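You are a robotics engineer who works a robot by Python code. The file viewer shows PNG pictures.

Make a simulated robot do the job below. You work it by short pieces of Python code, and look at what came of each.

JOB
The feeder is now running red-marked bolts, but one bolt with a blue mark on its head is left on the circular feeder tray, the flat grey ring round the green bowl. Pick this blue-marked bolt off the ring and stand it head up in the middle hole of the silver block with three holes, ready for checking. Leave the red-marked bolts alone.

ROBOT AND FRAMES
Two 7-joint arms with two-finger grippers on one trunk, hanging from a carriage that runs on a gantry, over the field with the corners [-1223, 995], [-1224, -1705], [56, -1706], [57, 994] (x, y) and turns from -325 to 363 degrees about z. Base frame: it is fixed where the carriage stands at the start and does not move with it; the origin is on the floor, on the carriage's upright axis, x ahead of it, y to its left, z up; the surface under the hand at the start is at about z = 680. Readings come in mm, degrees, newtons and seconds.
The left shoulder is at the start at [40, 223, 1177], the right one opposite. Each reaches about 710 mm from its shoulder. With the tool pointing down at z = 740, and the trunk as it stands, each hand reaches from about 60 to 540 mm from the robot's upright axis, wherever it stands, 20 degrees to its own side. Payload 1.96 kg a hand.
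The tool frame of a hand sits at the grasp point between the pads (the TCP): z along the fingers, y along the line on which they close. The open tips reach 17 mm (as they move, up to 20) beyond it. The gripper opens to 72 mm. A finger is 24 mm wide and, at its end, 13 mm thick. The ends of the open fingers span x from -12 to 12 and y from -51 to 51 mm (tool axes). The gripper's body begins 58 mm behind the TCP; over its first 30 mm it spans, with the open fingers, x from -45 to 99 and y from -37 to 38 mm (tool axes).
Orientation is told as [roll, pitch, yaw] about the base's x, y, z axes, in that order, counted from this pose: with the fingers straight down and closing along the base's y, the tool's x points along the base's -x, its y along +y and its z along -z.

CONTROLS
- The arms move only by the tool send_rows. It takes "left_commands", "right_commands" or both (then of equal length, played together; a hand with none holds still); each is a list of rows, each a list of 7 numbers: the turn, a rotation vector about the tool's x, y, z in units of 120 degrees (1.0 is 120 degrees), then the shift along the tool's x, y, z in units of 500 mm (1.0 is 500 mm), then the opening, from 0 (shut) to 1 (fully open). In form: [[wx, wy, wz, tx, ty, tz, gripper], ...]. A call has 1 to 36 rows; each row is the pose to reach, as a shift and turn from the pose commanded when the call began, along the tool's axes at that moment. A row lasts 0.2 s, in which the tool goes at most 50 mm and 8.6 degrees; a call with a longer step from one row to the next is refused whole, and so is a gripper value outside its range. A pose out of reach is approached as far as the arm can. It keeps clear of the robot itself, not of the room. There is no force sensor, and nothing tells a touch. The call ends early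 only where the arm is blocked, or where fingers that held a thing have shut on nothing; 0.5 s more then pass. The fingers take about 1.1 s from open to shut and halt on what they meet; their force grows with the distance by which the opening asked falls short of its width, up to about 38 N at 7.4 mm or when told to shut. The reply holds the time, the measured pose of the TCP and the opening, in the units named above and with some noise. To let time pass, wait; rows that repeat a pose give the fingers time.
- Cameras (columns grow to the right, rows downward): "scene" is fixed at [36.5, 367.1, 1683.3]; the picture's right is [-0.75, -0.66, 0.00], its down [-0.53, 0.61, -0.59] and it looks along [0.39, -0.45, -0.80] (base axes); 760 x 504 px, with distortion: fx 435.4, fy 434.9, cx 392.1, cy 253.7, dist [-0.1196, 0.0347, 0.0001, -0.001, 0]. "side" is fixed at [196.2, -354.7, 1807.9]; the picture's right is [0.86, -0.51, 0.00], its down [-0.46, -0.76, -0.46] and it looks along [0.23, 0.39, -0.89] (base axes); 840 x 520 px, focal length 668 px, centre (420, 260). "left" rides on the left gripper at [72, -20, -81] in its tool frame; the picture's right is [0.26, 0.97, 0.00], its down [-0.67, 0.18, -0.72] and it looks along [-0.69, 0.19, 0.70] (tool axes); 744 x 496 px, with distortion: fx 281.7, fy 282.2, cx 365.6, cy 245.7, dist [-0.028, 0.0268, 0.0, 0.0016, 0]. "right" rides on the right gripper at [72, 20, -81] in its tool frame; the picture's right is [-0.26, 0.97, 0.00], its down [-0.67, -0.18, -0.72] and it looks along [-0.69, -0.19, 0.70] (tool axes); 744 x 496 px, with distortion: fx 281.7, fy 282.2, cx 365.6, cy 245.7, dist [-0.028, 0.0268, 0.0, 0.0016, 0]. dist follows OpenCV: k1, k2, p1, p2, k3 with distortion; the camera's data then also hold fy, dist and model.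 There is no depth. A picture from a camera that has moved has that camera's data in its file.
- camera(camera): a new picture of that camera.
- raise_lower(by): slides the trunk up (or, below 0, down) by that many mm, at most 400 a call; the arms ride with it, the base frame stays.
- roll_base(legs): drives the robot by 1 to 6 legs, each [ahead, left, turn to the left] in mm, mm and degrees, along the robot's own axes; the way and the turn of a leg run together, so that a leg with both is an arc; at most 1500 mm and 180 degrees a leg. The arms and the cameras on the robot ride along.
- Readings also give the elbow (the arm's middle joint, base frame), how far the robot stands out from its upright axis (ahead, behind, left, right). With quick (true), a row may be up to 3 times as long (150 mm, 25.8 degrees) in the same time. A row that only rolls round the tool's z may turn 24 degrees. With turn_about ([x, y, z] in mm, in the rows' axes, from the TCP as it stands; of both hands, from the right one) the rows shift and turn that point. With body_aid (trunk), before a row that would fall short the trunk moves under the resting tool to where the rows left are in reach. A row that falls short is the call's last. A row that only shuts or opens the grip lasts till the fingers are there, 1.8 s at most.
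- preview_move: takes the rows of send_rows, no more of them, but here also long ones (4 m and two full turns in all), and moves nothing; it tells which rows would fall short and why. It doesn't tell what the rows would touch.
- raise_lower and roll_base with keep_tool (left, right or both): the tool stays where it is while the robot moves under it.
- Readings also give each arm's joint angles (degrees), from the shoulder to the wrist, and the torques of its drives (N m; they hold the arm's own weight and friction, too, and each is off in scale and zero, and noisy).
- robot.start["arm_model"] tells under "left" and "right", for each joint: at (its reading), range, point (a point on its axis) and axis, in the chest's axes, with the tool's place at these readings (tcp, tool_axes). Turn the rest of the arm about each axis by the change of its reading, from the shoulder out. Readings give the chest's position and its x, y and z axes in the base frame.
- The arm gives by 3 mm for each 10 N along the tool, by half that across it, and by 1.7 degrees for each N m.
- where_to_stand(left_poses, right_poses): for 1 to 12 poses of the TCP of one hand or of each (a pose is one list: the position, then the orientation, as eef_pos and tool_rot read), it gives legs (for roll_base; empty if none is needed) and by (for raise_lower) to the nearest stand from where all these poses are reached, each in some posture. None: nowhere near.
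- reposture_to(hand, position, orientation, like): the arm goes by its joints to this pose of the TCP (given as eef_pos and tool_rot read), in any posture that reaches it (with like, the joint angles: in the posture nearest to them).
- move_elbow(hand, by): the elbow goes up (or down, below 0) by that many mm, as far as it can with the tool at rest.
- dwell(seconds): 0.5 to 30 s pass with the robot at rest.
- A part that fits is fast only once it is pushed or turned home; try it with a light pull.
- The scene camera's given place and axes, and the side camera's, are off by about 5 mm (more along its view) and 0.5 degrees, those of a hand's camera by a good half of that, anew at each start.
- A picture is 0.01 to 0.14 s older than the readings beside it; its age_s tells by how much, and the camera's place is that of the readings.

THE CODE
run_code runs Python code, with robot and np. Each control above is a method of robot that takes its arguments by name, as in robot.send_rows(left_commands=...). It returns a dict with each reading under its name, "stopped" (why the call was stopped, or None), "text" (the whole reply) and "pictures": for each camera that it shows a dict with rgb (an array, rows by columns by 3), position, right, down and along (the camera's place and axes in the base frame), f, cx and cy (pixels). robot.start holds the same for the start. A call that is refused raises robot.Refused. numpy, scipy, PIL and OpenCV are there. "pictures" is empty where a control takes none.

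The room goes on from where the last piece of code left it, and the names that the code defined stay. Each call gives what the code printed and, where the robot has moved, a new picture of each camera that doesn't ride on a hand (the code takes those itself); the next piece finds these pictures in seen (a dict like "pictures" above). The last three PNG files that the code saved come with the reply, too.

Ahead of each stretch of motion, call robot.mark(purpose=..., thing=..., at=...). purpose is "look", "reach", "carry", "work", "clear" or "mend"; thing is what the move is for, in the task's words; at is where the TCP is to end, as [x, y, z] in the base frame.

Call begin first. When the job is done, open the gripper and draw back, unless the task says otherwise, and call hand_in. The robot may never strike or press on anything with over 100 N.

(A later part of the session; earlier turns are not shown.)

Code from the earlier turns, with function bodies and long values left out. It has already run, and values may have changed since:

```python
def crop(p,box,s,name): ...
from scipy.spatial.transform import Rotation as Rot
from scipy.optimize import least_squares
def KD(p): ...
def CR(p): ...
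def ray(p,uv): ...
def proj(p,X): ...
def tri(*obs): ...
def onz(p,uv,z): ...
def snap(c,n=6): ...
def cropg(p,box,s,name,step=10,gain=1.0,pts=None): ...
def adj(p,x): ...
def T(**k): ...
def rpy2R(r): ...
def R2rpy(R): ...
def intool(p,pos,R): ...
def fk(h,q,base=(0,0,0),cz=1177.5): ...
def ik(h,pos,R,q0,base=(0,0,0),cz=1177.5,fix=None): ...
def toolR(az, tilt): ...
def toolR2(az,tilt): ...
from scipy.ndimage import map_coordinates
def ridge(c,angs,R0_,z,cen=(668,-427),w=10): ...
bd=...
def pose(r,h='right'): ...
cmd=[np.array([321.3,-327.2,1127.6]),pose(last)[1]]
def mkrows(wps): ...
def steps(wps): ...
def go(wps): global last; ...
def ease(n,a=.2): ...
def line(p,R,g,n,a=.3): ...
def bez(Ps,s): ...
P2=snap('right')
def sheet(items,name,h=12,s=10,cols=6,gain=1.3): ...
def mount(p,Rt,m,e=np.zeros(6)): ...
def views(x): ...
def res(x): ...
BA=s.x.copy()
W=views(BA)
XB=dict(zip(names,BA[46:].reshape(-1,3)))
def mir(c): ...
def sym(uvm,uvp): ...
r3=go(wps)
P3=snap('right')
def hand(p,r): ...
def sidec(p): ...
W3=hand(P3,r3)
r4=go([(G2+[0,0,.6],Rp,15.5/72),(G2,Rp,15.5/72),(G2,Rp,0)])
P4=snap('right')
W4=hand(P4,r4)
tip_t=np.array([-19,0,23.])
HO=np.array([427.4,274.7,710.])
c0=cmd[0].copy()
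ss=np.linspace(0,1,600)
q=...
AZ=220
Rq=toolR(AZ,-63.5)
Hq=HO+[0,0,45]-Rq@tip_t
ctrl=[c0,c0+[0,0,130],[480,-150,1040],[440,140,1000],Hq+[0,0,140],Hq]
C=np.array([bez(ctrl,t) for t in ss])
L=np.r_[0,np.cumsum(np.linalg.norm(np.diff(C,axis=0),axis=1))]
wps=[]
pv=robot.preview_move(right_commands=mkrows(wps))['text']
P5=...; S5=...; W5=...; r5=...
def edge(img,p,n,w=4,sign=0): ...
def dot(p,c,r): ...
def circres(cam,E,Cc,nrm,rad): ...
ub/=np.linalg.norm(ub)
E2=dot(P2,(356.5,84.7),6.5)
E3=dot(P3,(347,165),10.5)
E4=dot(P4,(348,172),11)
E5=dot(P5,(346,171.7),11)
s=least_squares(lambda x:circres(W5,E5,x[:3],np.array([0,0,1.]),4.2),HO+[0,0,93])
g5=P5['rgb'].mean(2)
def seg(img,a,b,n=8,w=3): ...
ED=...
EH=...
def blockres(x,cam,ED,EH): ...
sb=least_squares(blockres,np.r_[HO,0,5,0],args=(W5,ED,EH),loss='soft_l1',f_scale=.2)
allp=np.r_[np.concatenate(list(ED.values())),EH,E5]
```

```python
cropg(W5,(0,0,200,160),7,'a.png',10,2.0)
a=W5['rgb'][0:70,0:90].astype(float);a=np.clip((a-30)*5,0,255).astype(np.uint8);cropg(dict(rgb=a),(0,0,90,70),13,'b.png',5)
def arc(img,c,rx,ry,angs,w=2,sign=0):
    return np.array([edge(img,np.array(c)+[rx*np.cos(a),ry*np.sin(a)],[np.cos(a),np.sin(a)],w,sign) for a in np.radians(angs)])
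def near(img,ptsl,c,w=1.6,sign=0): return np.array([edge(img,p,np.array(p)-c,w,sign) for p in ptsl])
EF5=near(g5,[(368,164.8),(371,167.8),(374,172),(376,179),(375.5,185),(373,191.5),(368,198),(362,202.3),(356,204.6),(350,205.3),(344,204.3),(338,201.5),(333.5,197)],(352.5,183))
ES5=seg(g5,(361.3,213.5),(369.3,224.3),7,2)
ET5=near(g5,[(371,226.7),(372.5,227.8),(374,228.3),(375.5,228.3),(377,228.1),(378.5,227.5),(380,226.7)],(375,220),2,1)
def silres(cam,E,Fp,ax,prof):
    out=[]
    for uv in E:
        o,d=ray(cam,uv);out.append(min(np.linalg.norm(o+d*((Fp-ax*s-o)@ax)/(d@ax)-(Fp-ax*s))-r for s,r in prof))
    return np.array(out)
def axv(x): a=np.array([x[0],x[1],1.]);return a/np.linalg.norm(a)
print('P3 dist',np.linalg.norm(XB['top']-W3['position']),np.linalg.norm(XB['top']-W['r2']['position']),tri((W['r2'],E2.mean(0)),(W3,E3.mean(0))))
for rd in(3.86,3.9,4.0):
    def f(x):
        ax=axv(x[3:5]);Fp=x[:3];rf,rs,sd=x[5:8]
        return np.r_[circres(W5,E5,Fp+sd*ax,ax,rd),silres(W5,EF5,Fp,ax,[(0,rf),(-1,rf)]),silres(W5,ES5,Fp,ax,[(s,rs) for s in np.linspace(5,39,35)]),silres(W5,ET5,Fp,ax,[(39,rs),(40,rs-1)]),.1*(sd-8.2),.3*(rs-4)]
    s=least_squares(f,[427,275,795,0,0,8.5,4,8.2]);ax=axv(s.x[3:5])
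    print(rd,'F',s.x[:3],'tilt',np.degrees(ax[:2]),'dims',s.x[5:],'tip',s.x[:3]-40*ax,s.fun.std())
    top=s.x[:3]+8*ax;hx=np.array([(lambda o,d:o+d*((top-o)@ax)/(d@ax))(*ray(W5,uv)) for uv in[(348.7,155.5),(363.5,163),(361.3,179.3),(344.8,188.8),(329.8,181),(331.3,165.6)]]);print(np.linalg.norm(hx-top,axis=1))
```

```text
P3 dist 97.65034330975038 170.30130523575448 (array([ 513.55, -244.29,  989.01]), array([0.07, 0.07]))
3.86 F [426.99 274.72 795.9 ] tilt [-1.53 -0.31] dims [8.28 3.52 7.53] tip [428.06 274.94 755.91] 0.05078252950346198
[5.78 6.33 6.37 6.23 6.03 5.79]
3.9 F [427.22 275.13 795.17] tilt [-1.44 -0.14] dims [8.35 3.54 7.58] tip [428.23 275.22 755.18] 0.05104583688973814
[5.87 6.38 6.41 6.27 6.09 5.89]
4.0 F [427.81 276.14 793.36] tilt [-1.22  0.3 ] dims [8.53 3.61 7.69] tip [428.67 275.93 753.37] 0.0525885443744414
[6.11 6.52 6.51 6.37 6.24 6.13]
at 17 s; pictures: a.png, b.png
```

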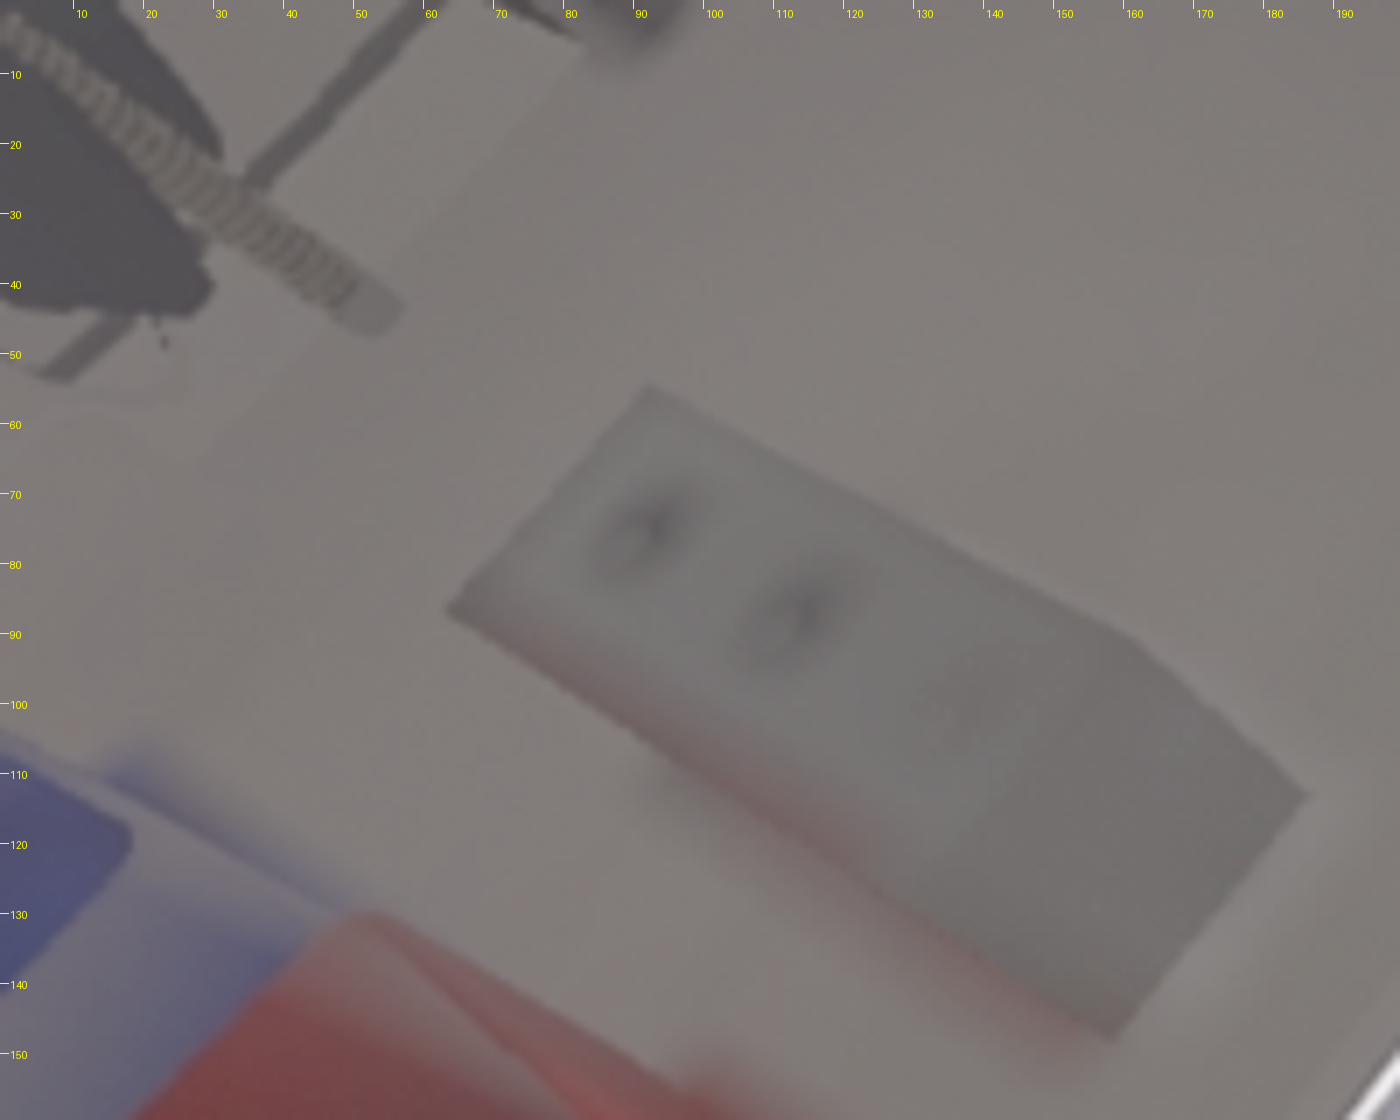

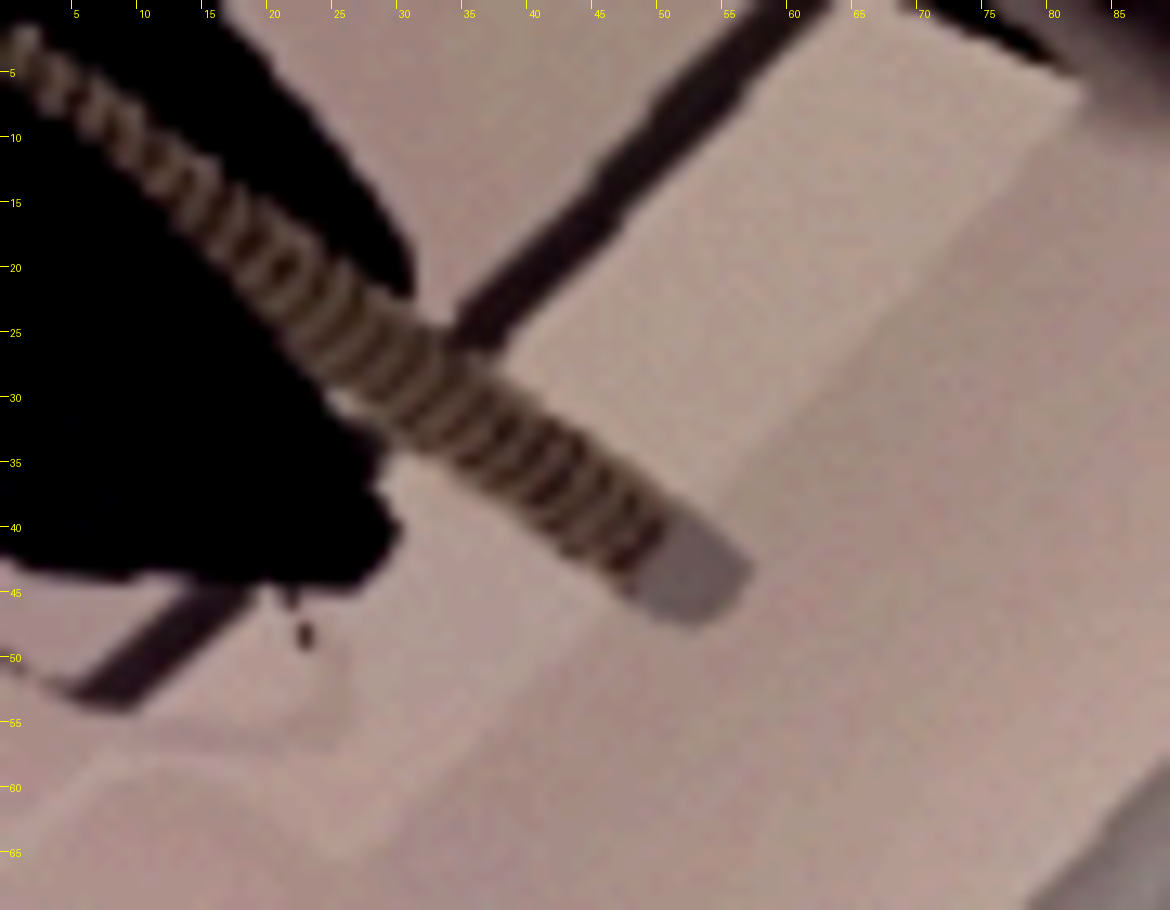

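```python
def bpt(b,l): c,sn=np.cos(np.radians(b[3])),np.sin(np.radians(b[3]));return b[:3]+[c*l[0]-sn*l[1],sn*l[0]+c*l[1],l[2]]
def refl(X,m):
    n=np.array([m[1],1,m[2]]);n/=np.linalg.norm(n);X=np.atleast_2d(X);return X-2*np.outer((X-[427,m[0],750])@n,n)
BC=np.array([bpt(sb.x,l) for l in[(25,-70,0),(-25,-70,0),(25,70,0),(25,70,-30),(-25,70,-30)]]);UV=np.array([(92,54.3),(62.8,86.5),(161.5,90.5),(187,113.2),(158.5,148.5)])
sm=least_squares(lambda m:(proj(W5,refl(BC,m))-UV).ravel(),[460,0,0]);print(sm.x,sm.fun)
RT=(53.8,44.3);RA=[(38,33),(30,27)]
def f(x):
    ax=axv(x[3:5]);Fp=x[:3];rf,rs,sd,rd=x[5:9]
    a,b=proj(W5,refl([Fp-39.5*ax,Fp],sm.x));n=np.array([-(b-a)[1],(b-a)[0]]);n/=np.linalg.norm(n)
    return np.r_[circres(W5,E5,Fp+sd*ax,ax,rd),silres(W5,EF5,Fp,ax,[(0,rf),(-1,rf)]),silres(W5,ES5,Fp,ax,[(s,rs) for s in np.linspace(5,39,35)]),silres(W5,ET5,Fp,ax,[(39,rs),(40,rs-1)]),.1*(sd-8),wrs*(rs-rs0),.5*(a-RT),[.5*(np.array(p)-a)@n for p in RA]]
for wrs,rs0 in[(.1,3.8),(10,3.8)]:
    s=least_squares(f,[427,275,795,0,0,8.5,4,8.2,3.9]);ax=axv(s.x[3:5])
    print('F',s.x[:3],'tilt',np.degrees(ax[:2]),'dims',s.x[5:],'tip',s.x[:3]-40*ax,s.fun.std(),s.fun[-4:]);print(proj(sidec(S5),[s.x[:3],s.x[:3]-40*ax,sb.x[:3]]))
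# shank radius from the picture before the grasp
g3=P3['rgb'].mean(2)
for E in(seg(g3,(357,203),(366,217),6,2),seg(g3,(373,194),(381,211),6,2)):
    print(silres(W3,E,XB['fl'],ub,[(s_,0) for s_ in np.linspace(5,39,69)]))
```

```text
[455.18   0.     0.  ] [ 0.23 -0.02 -0.24  0.1   0.44  0.41 -0.26 -0.34 -0.2  -0.16]
F [427.68 275.84 793.87] tilt [-1.71  0.1 ] dims [8.47 3.83 7.7  3.96] tip [428.87 275.77 753.89] 0.06306891818403929 [-0.    0.08  0.08  0.21]
[[349.97 193.31]
 [352.51 204.89]
 [353.79 218.16]]
F [427.68 275.84 793.87] tilt [-1.65  0.11] dims [8.47 3.8  7.7  3.96] tip [428.84 275.76 753.88] 0.0631488680680011 [-0.01  0.1   0.1   0.22]
[[349.96 193.31]
 [352.49 204.9 ]
 [353.79 218.16]]
[3.59 3.63 3.6  3.59 3.52 3.29]
[4.23 4.29 4.22 4.26 4.24 4.28]
at 17 s; pictures: none, as the robot has not moved
```

```python
B5=s.x.copy();ax5=axv(B5[3:5]);tip5=B5[:3]-40*ax5
dR=Rot.from_rotvec(np.cross(ax5,[0,0,1])).as_matrix()
tgt=sb.x[:3]+[0,0,4.0]
pn=tgt+dR@(cmd[0]-tip5);Rn=dR@cmd[1]
r6=go(line(pn,Rn,0,7,.45))
P6=snap('right',8);S6=snap('side');W6=hand(P6,r6)
def carry(X,Wa,Wb): return (np.atleast_2d(X)-Wa['position'])@CR(Wa)@CR(Wb).T+Wb['position']
print('tip,F',carry([tip5,B5[:3]],W5,W6))
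cn=np.array([bpt(sb.x,l) for l in[(0,0,0),(0,45,0),(0,-45,0),(25,-70,0),(-25,-70,0),(25,70,0),(-25,70,0)]]);print(proj(W6,cn))
cropg(W6,(0,0,744,496),2,'a.png',50,1.3,proj(W6,cn))
cropg(W6,(350,195,400,250),16,'b.png',5,1.5,proj(W6,[sb.x[:3]+[5*np.cos(a),5*np.sin(a),0] for a in np.arange(0,6.28,.3)]))
```

```text
cmd [416.73 265.65 742.49] [  -2.47   62.28 -142.2 ]
clock: 18.9
right_eef_pos: [417.2, 266.6, 742.9]
right_tool_rot: [-2.3, 62.6, -141.9]
right_finger_gap: 7.8
right_joint angles: [72.5, -14.8, 41.2, 75.7, -10.1, 50.8, 116.5]
right_joint torques: [9.81, -2.92, 5.08, -1.35, -1.45, 0.34, -0.09]
right_elbow: [314.1, -30.9, 1013.6]
right joints allow a turn about the tool's z of: [160.0, -310.0]
trunk travel left (down, up): [-430.0, 410.0]
robot x, y, heading: [44.3, 107.7, 0.0]
stands out: [479.0, 94.0, 274.0, 285.0]
chest position: [44.5, 107.4, 1107.6]
chest axes: [[1.0, 0.0019, 0.0], [-0.0019, 1.0, 0.0], [0.0, 0.0, 1.0]]
tip,F [[426.61 274.58 716.43]
 [426.63 274.53 756.43]]
[[379.26 225.97]
 [313.93 190.72]
 [460.71 270.01]
 [542.41 249.87]
 [486.22 350.82]
 [306.09 140.66]
 [259.58 208.6 ]]
at 19 s; pictures: scene, side, a.png, b.png
```

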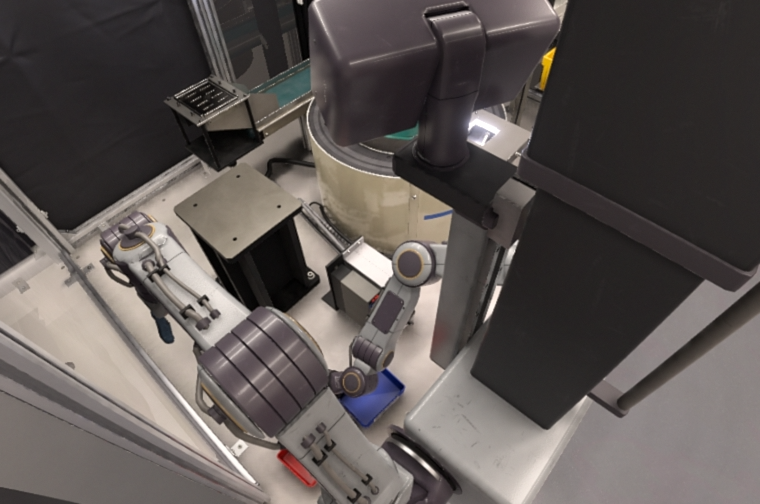

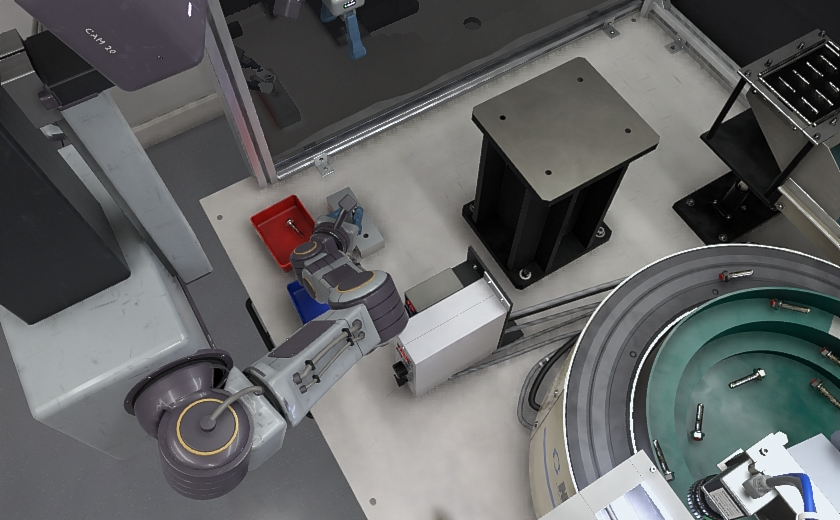

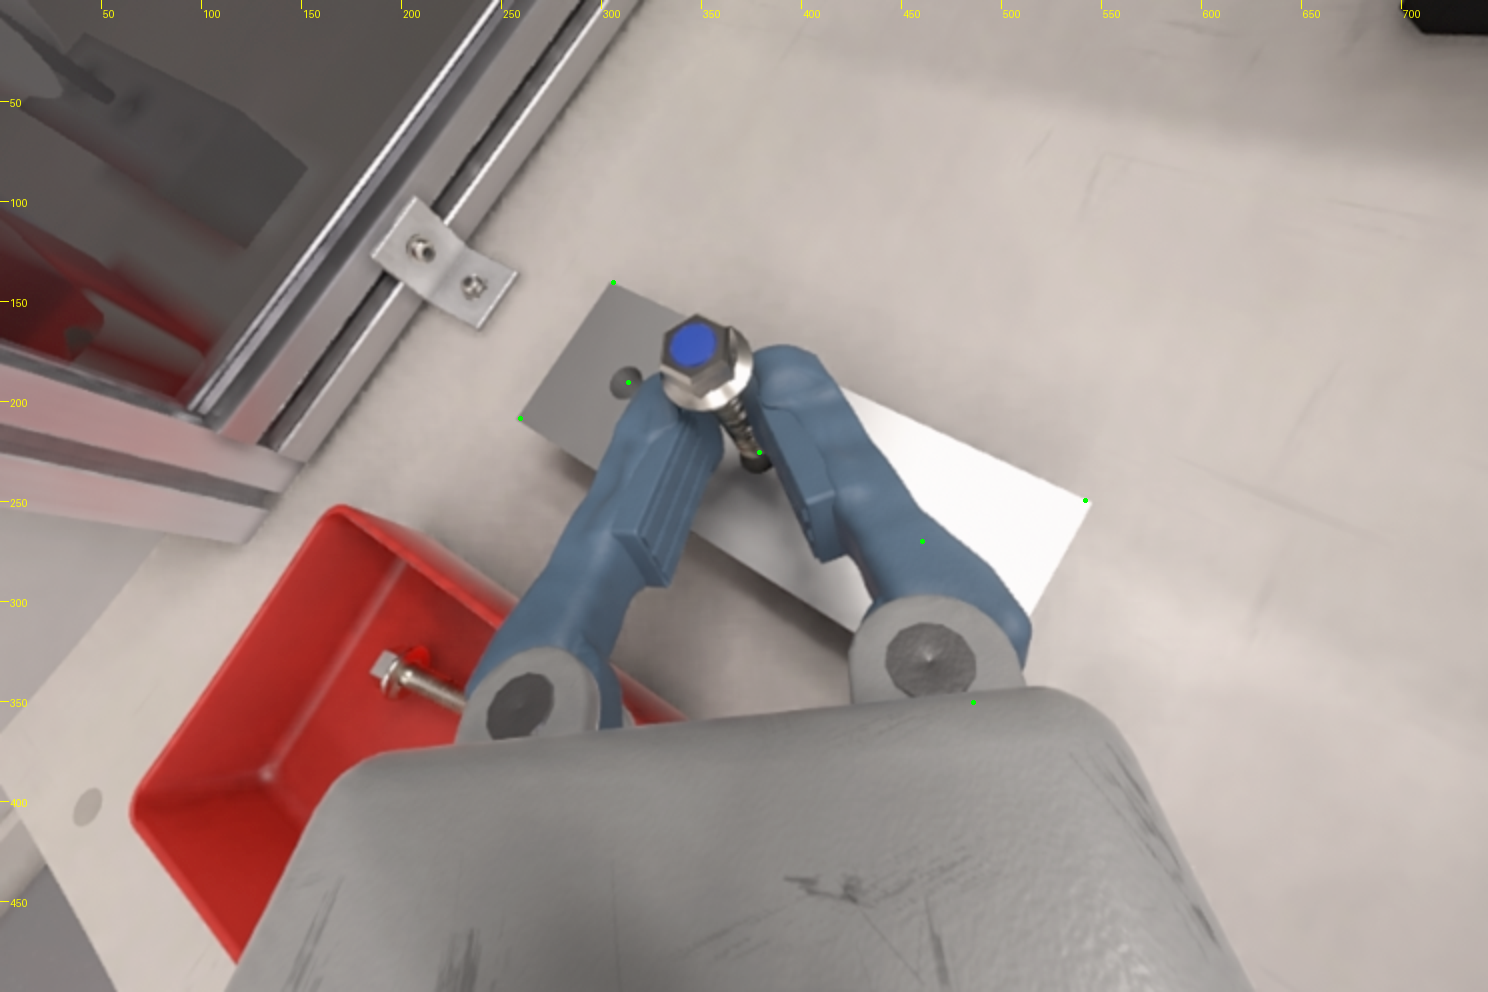

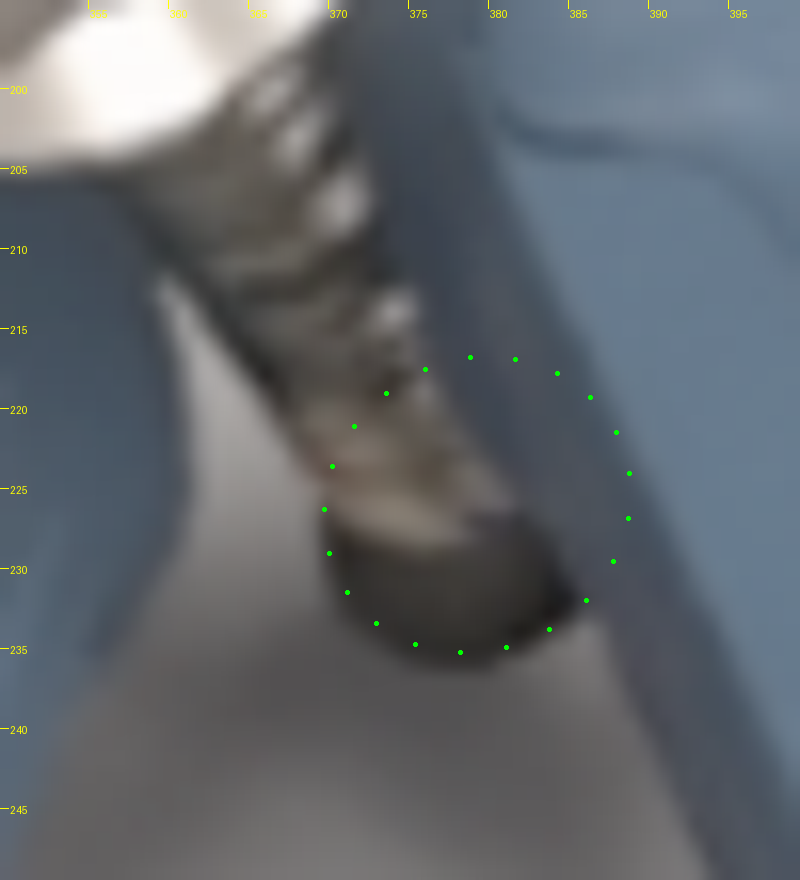

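```python
g6=P6['rgb'].mean(2)
ED6={'x+':np.r_[seg(g6,(310,142),(338,155),8),seg(g6,(426,195.5),(540,248.5),16)],'y-':seg(g6,(543,256),(518,302),12),'x-':np.r_[seg(g6,(262,212),(294,232),8),seg(g6,(350,266.5),(420,311),12)],'y+':seg(g6,(261,204),(302,144),12)}
EH6=arc(g6,(379,227),9.6,9.4,np.arange(60,180,12),2.2,1)
sb6=least_squares(blockres,sb.x,args=(W6,ED6,EH6),loss='soft_l1',f_scale=.2);print('block',sb6.x,sb6.fun.std())
sh=least_squares(lambda x:circres(W6,EH6,np.r_[x,sb6.x[2]],np.array([0,0,1.]),4.98),sb6.x[:2]);print('hole only',sh.x)
E6=dot(P6,(346,171.7),11);print(E6.mean(0)-E5.mean(0))
tip6=carry(tip5,W5,W6)[0];print('tip-hole',tip6-sb6.x[:3])
BC=np.array([bpt(sb6.x,l) for l in[(25,-70,0),(-25,-70,0),(25,70,0),(25,70,-30),(-25,70,-30),(0,0,0)]])
a=np.clip((W6['rgb'].astype(float)-40)*4,0,255).astype(np.uint8)
cropg(dict(rgb=a),(0,0,165,135),8,'a.png',10,1,proj(W6,refl(np.r_[BC,[tip6]],sm.x)))
pos,R=pose(r6);print('cam in tool',intool(W6,pos,R)['position'],intool(W5,*pose(r5))['position'],intool(W4,*pose(r4))['position'],intool(W3,*pose(r3))['position'])
camt=np.array([69.79,19.19,-81.37]);tt=R.T@(tip6-W6['position'])+camt;dn=R.T@[0,0,-1.];print('tip in tool',tt,dn,'exposed',tt@dn-(np.array([-4.9,0,12.3])@dn+6),'body above tip',tt@dn-np.array([-45,0,-58])@dn)
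```

```text
block [425.77 273.61 711.86  -0.15   5.01   0.09] 0.061238936265678265
hole only [425.72 273.74]
[-0.02  0.02]
tip-hole [0.83 0.96 4.57]
cam in tool [ 71.07  18.91 -81.74] [ 68.82  18.54 -80.47] [ 70.91  17.66 -80.71] [ 70.01  19.66 -80.8 ]
tip in tool [-19.11   0.73  23.49] [-0.89  0.02  0.46] exposed 11.776652773046955 body above tip 14.501237733976858
at 19 s; pictures: a.png
```

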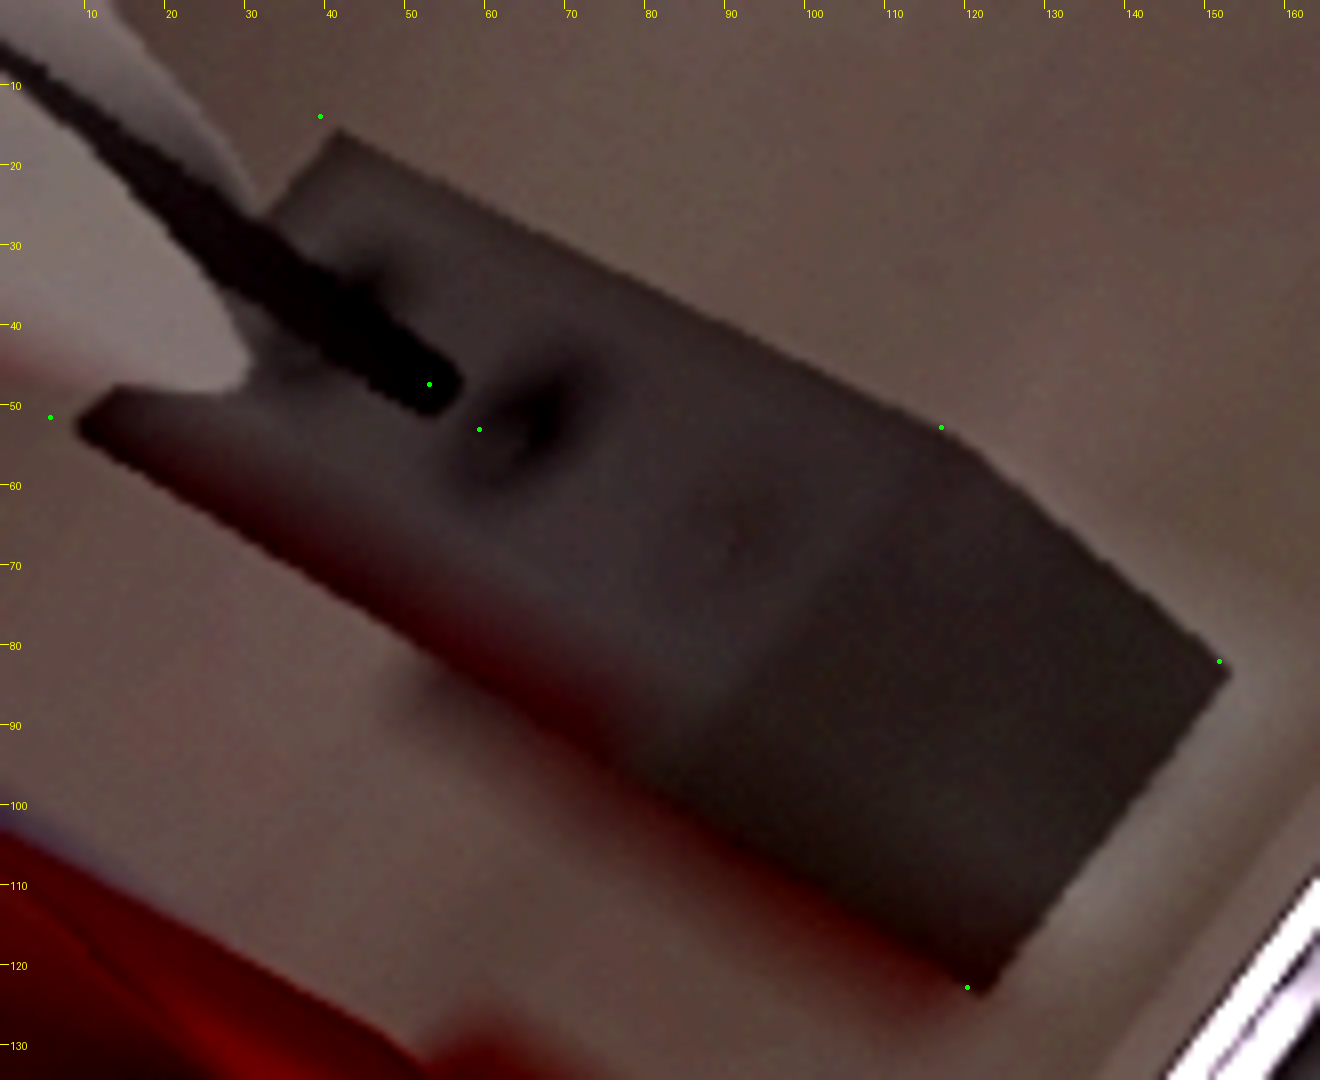

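```python
UV6=np.array([(41.8,15.5),(8.3,52.8),(118,53),(153.7,83.5),(122.3,124.2)]);LL=[(25,-70,0),(-25,-70,0),(25,70,0),(25,70,-30),(-25,70,-30)]
EH3=arc(g6,(312.5,190.3),8.2,8.2,np.arange(90,350,15),2.2,1)
def fj(x):
    out=[]
    ax=axv(x[3:5]);Fp=x[:3];rf,rs,sd,rd=x[5:9];m=x[9:12]
    out+=[circres(W5,E5,Fp+sd*ax,ax,rd),silres(W5,EF5,Fp,ax,[(0,rf),(-1,rf)]),silres(W5,ES5,Fp,ax,[(s,rs) for s in np.linspace(5,39,18)]),silres(W5,ET5,Fp,ax,[(39,rs),(40,rs-1)]),[.1*(sd-8),1*(rs-3.9)]]
    for i,(Wc,ed,eh,uv,rt,ra) in enumerate([(W5,ED,EH,UV,RT,RA),(W6,ED6,EH6,UV6,(53.8,47.7),[(30,31.7)])]):
        b=x[12+8*i:18+8*i];e=x[18+8*i:20+8*i];Wc=adj(Wc,np.r_[0,0,0,e,0]);mm=np.r_[b[1]+m[0],m[1]-np.radians(b[3]),m[2]]
        out+=[blockres(b,Wc,ed,eh),e*1.0,.25*(proj(Wc,refl([bpt(b,l) for l in LL],mm))-uv).ravel()]
        a,bb=proj(Wc,refl(carry([Fp-39.5*ax,Fp],W5,Wc),mm));n=np.array([-(bb-a)[1],(bb-a)[0]]);n/=np.linalg.norm(n)
        out+=[.25*(a-rt),[.2*(np.array(p)-a)@n for p in ra]]
        if i: out+=[circres(Wc,EH3,bpt(b,(0,45,0)),np.array([0,0,1.]),b[4])]
    return np.concatenate(out)
sj=least_squares(fj,np.r_[B5,180.6,0,0,sb.x,0,0,sb6.x,0,0],max_nfev=12);x=sj.x;print(x[:9],x[9:12],x[12:20],x[20:],sj.fun.std())
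Wc=adj(W6,np.r_[0,0,0,x[26:28],0]);off=carry([x[:3]-40*axv(x[3:5]),x[:3]],W5,Wc)-x[20:23];print(off)
```

```text
[427.52 275.58 794.34  -0.03  -0.     8.42   3.77   7.67   3.94] [180.84   0.     0.  ] [426.3  274.88 710.27  -0.25   4.94   0.18   0.13   0.08] [425.65 274.11 712.33  -0.21   5.03   0.02   0.2    0.03] 0.05906859147432473
[[ 0.75  0.75  4.75]
 [ 0.78  0.47 44.75]]
at 19 s; pictures: none, as the robot has not moved
```

```python
c0=cmd[0].copy();Rn=cmd[1].copy()
r7=go([(c0+[-.75,-.75,-dz],Rn,0) for dz in(.8,2,3.6,5.6,8,10.8,13.2,14.7)])
P7=snap('right',8);W7=hand(P7,r7)
print(dot(P7,(346,171.7),11).mean(0)-E5.mean(0),carry(tip5,W5,W7))
cropg(W7,(225,105,575,345),4,'a.png',20,1.3,proj(W7,cn))
a=np.clip((W7['rgb'].astype(float)-30)*4,0,255).astype(np.uint8)
cropg(dict(rgb=a),(0,0,165,135),8,'b.png',10,1)
cropg(W7,(350,195,400,250),16,'c.png',5,1.7)
```

```text
STOPPED stopped in row 8 (right hand): the held thing left the tool; the commanded pose is now the measured one
cmd [417.1 265.1 728.2] [  -2.3   62.6 -141.9]
clock: 21.0
right_eef_pos: [417.1, 265.1, 728.2]
right_tool_rot: [-2.3, 62.6, -141.9]
right_finger_gap: 0.3
right_joint angles: [68.2, -14.4, 40.9, 71.7, -13.7, 49.1, 112.1]
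right_joint torques: [9.16, -3.23, 5.46, -1.05, -1.32, 0.3, -0.1]
right_elbow: [306.7, -33.3, 997.6]
right joints allow a turn about the tool's z of: [160.0, -300.0]
trunk travel left (down, up): [-430.0, 410.0]
robot x, y, heading: [44.3, 107.7, 0.0]
stands out: [479.0, 94.0, 274.0, 284.0]
chest position: [44.9, 107.6, 1107.6]
chest axes: [[1.0, 0.0019, 0.0003], [-0.0019, 1.0, 0.0002], [-0.0003, -0.0002, 1.0]]
stopped in row 8 (right hand): the held thing left the tool; the commanded pose is now the measured one
[-0.59 -1.24] [[427.27 274.97 701.28]]
at 21 s; pictures: scene, side, a.png, b.png, c.png
```

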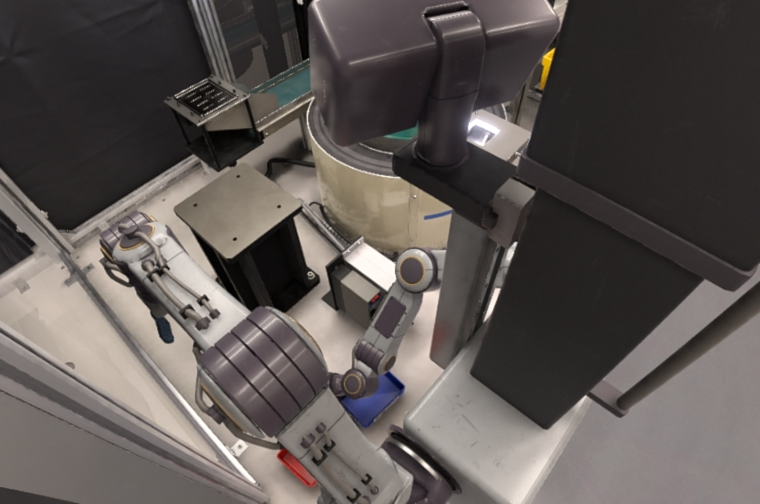

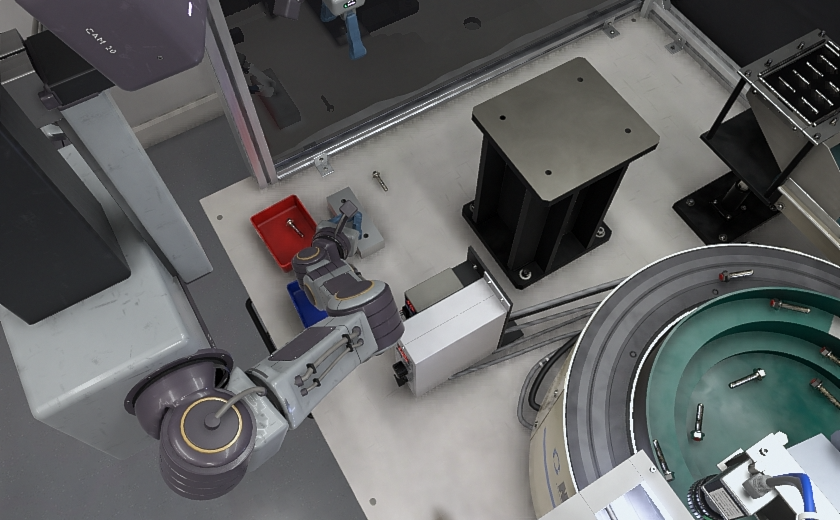

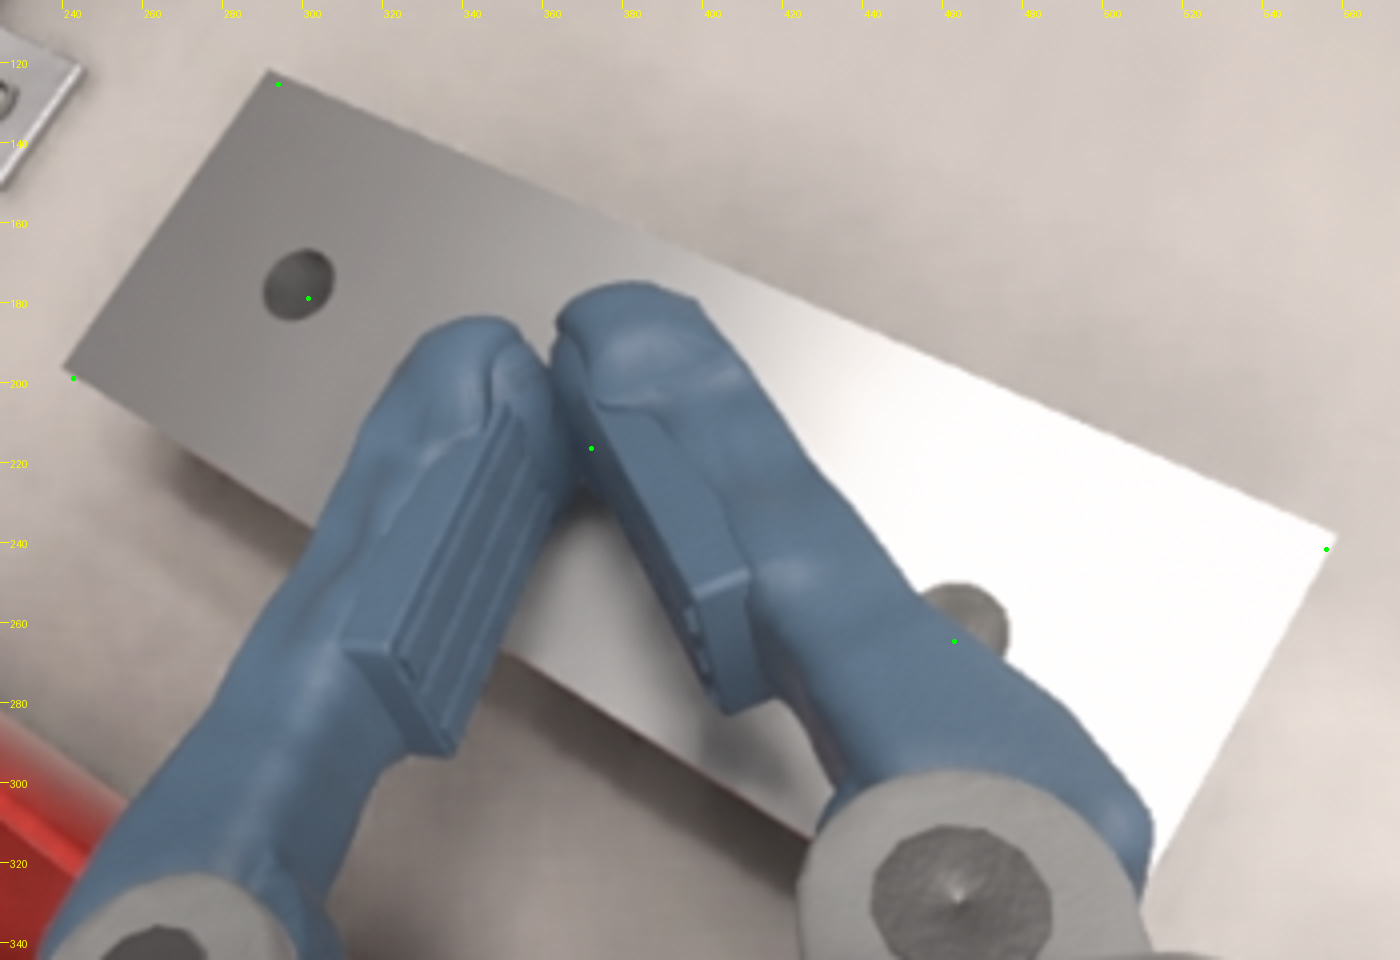

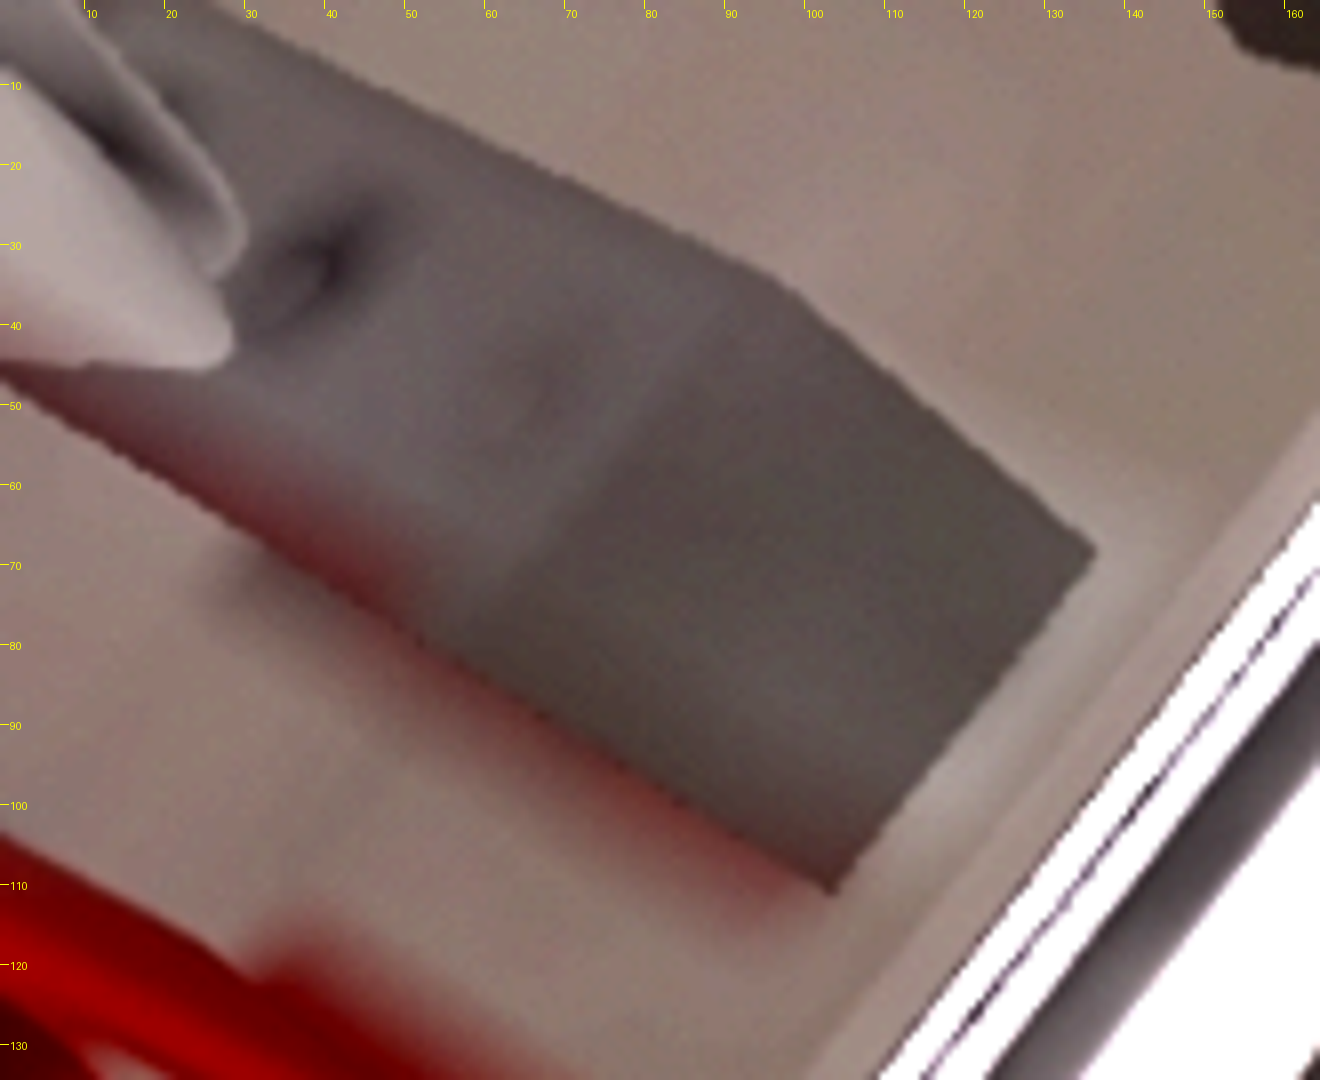

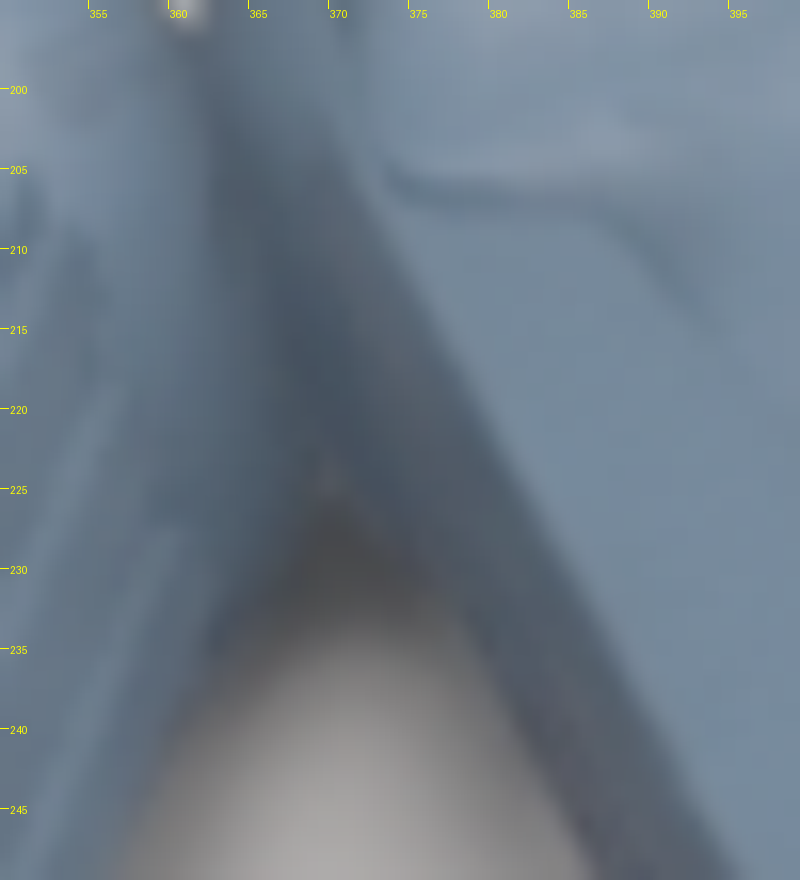

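```python
g7=P7['rgb'].mean(2)
ED7={'x+':np.r_[seg(g7,(296,123.5),(350,147.5),10),seg(g7,(420,178),(552,235),16)],'y-':seg(g7,(556,243),(516,313),12),'x-':np.r_[seg(g7,(244,198.5),(262,210.5),5),seg(g7,(356,269.5),(424,311.5),12)],'y+':seg(g7,(243,192),(289,125),12)}
EH73=arc(g7,(299.3,175.5),9,9,np.arange(0,360,15),2.5,1);EH71=arc(g7,(464,262.5),12.7,12.7,np.arange(240,380,15),2.5,1)
def f7(x):
    Wc=adj(W7,np.r_[0,0,0,x[6:8],0]);b=x[:6];Z=np.array([0,0,1.])
    return np.r_[blockres(b,Wc,ED7,[]),circres(Wc,EH73,bpt(b,(0,45,0)),Z,b[4]),circres(Wc,EH71,bpt(b,(0,-45,0)),Z,b[4]),x[6:8]*.5]
s7=least_squares(f7,np.r_[sb.x,0,0],loss='soft_l1',f_scale=.2);print(s7.x,s7.fun.std())
Wc=adj(W7,np.r_[0,0,0,s7.x[6:8],0]);print('would-be tip-hole',carry([x[:3]-40*axv(x[3:5]),x[:3]],W5,Wc)-s7.x[:3])
S7=sidec(snap('side',8));L7=mount(snap('left',8),pose(r7,'left')[1],BA[12:18]);P7b=snap('right',8);W7b=hand(P7b,r7)
cropg(W7b,(0,0,744,496),2,'a.png',50,1.2)
cropg(S7,(360,160,400,200),20,'b.png',5,1.2)
cropg(L7,(0,0,744,496),2,'c.png',50,1.2)
```

```text
[426.65 275.22 712.9   -0.26   5.02   0.01   0.21   0.12] 0.14338130812544292
would-be tip-hole [[  0.21   0.03 -11.01]
 [  0.26  -0.34  28.99]]
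at 21 s; pictures: a.png, b.png, c.png
```

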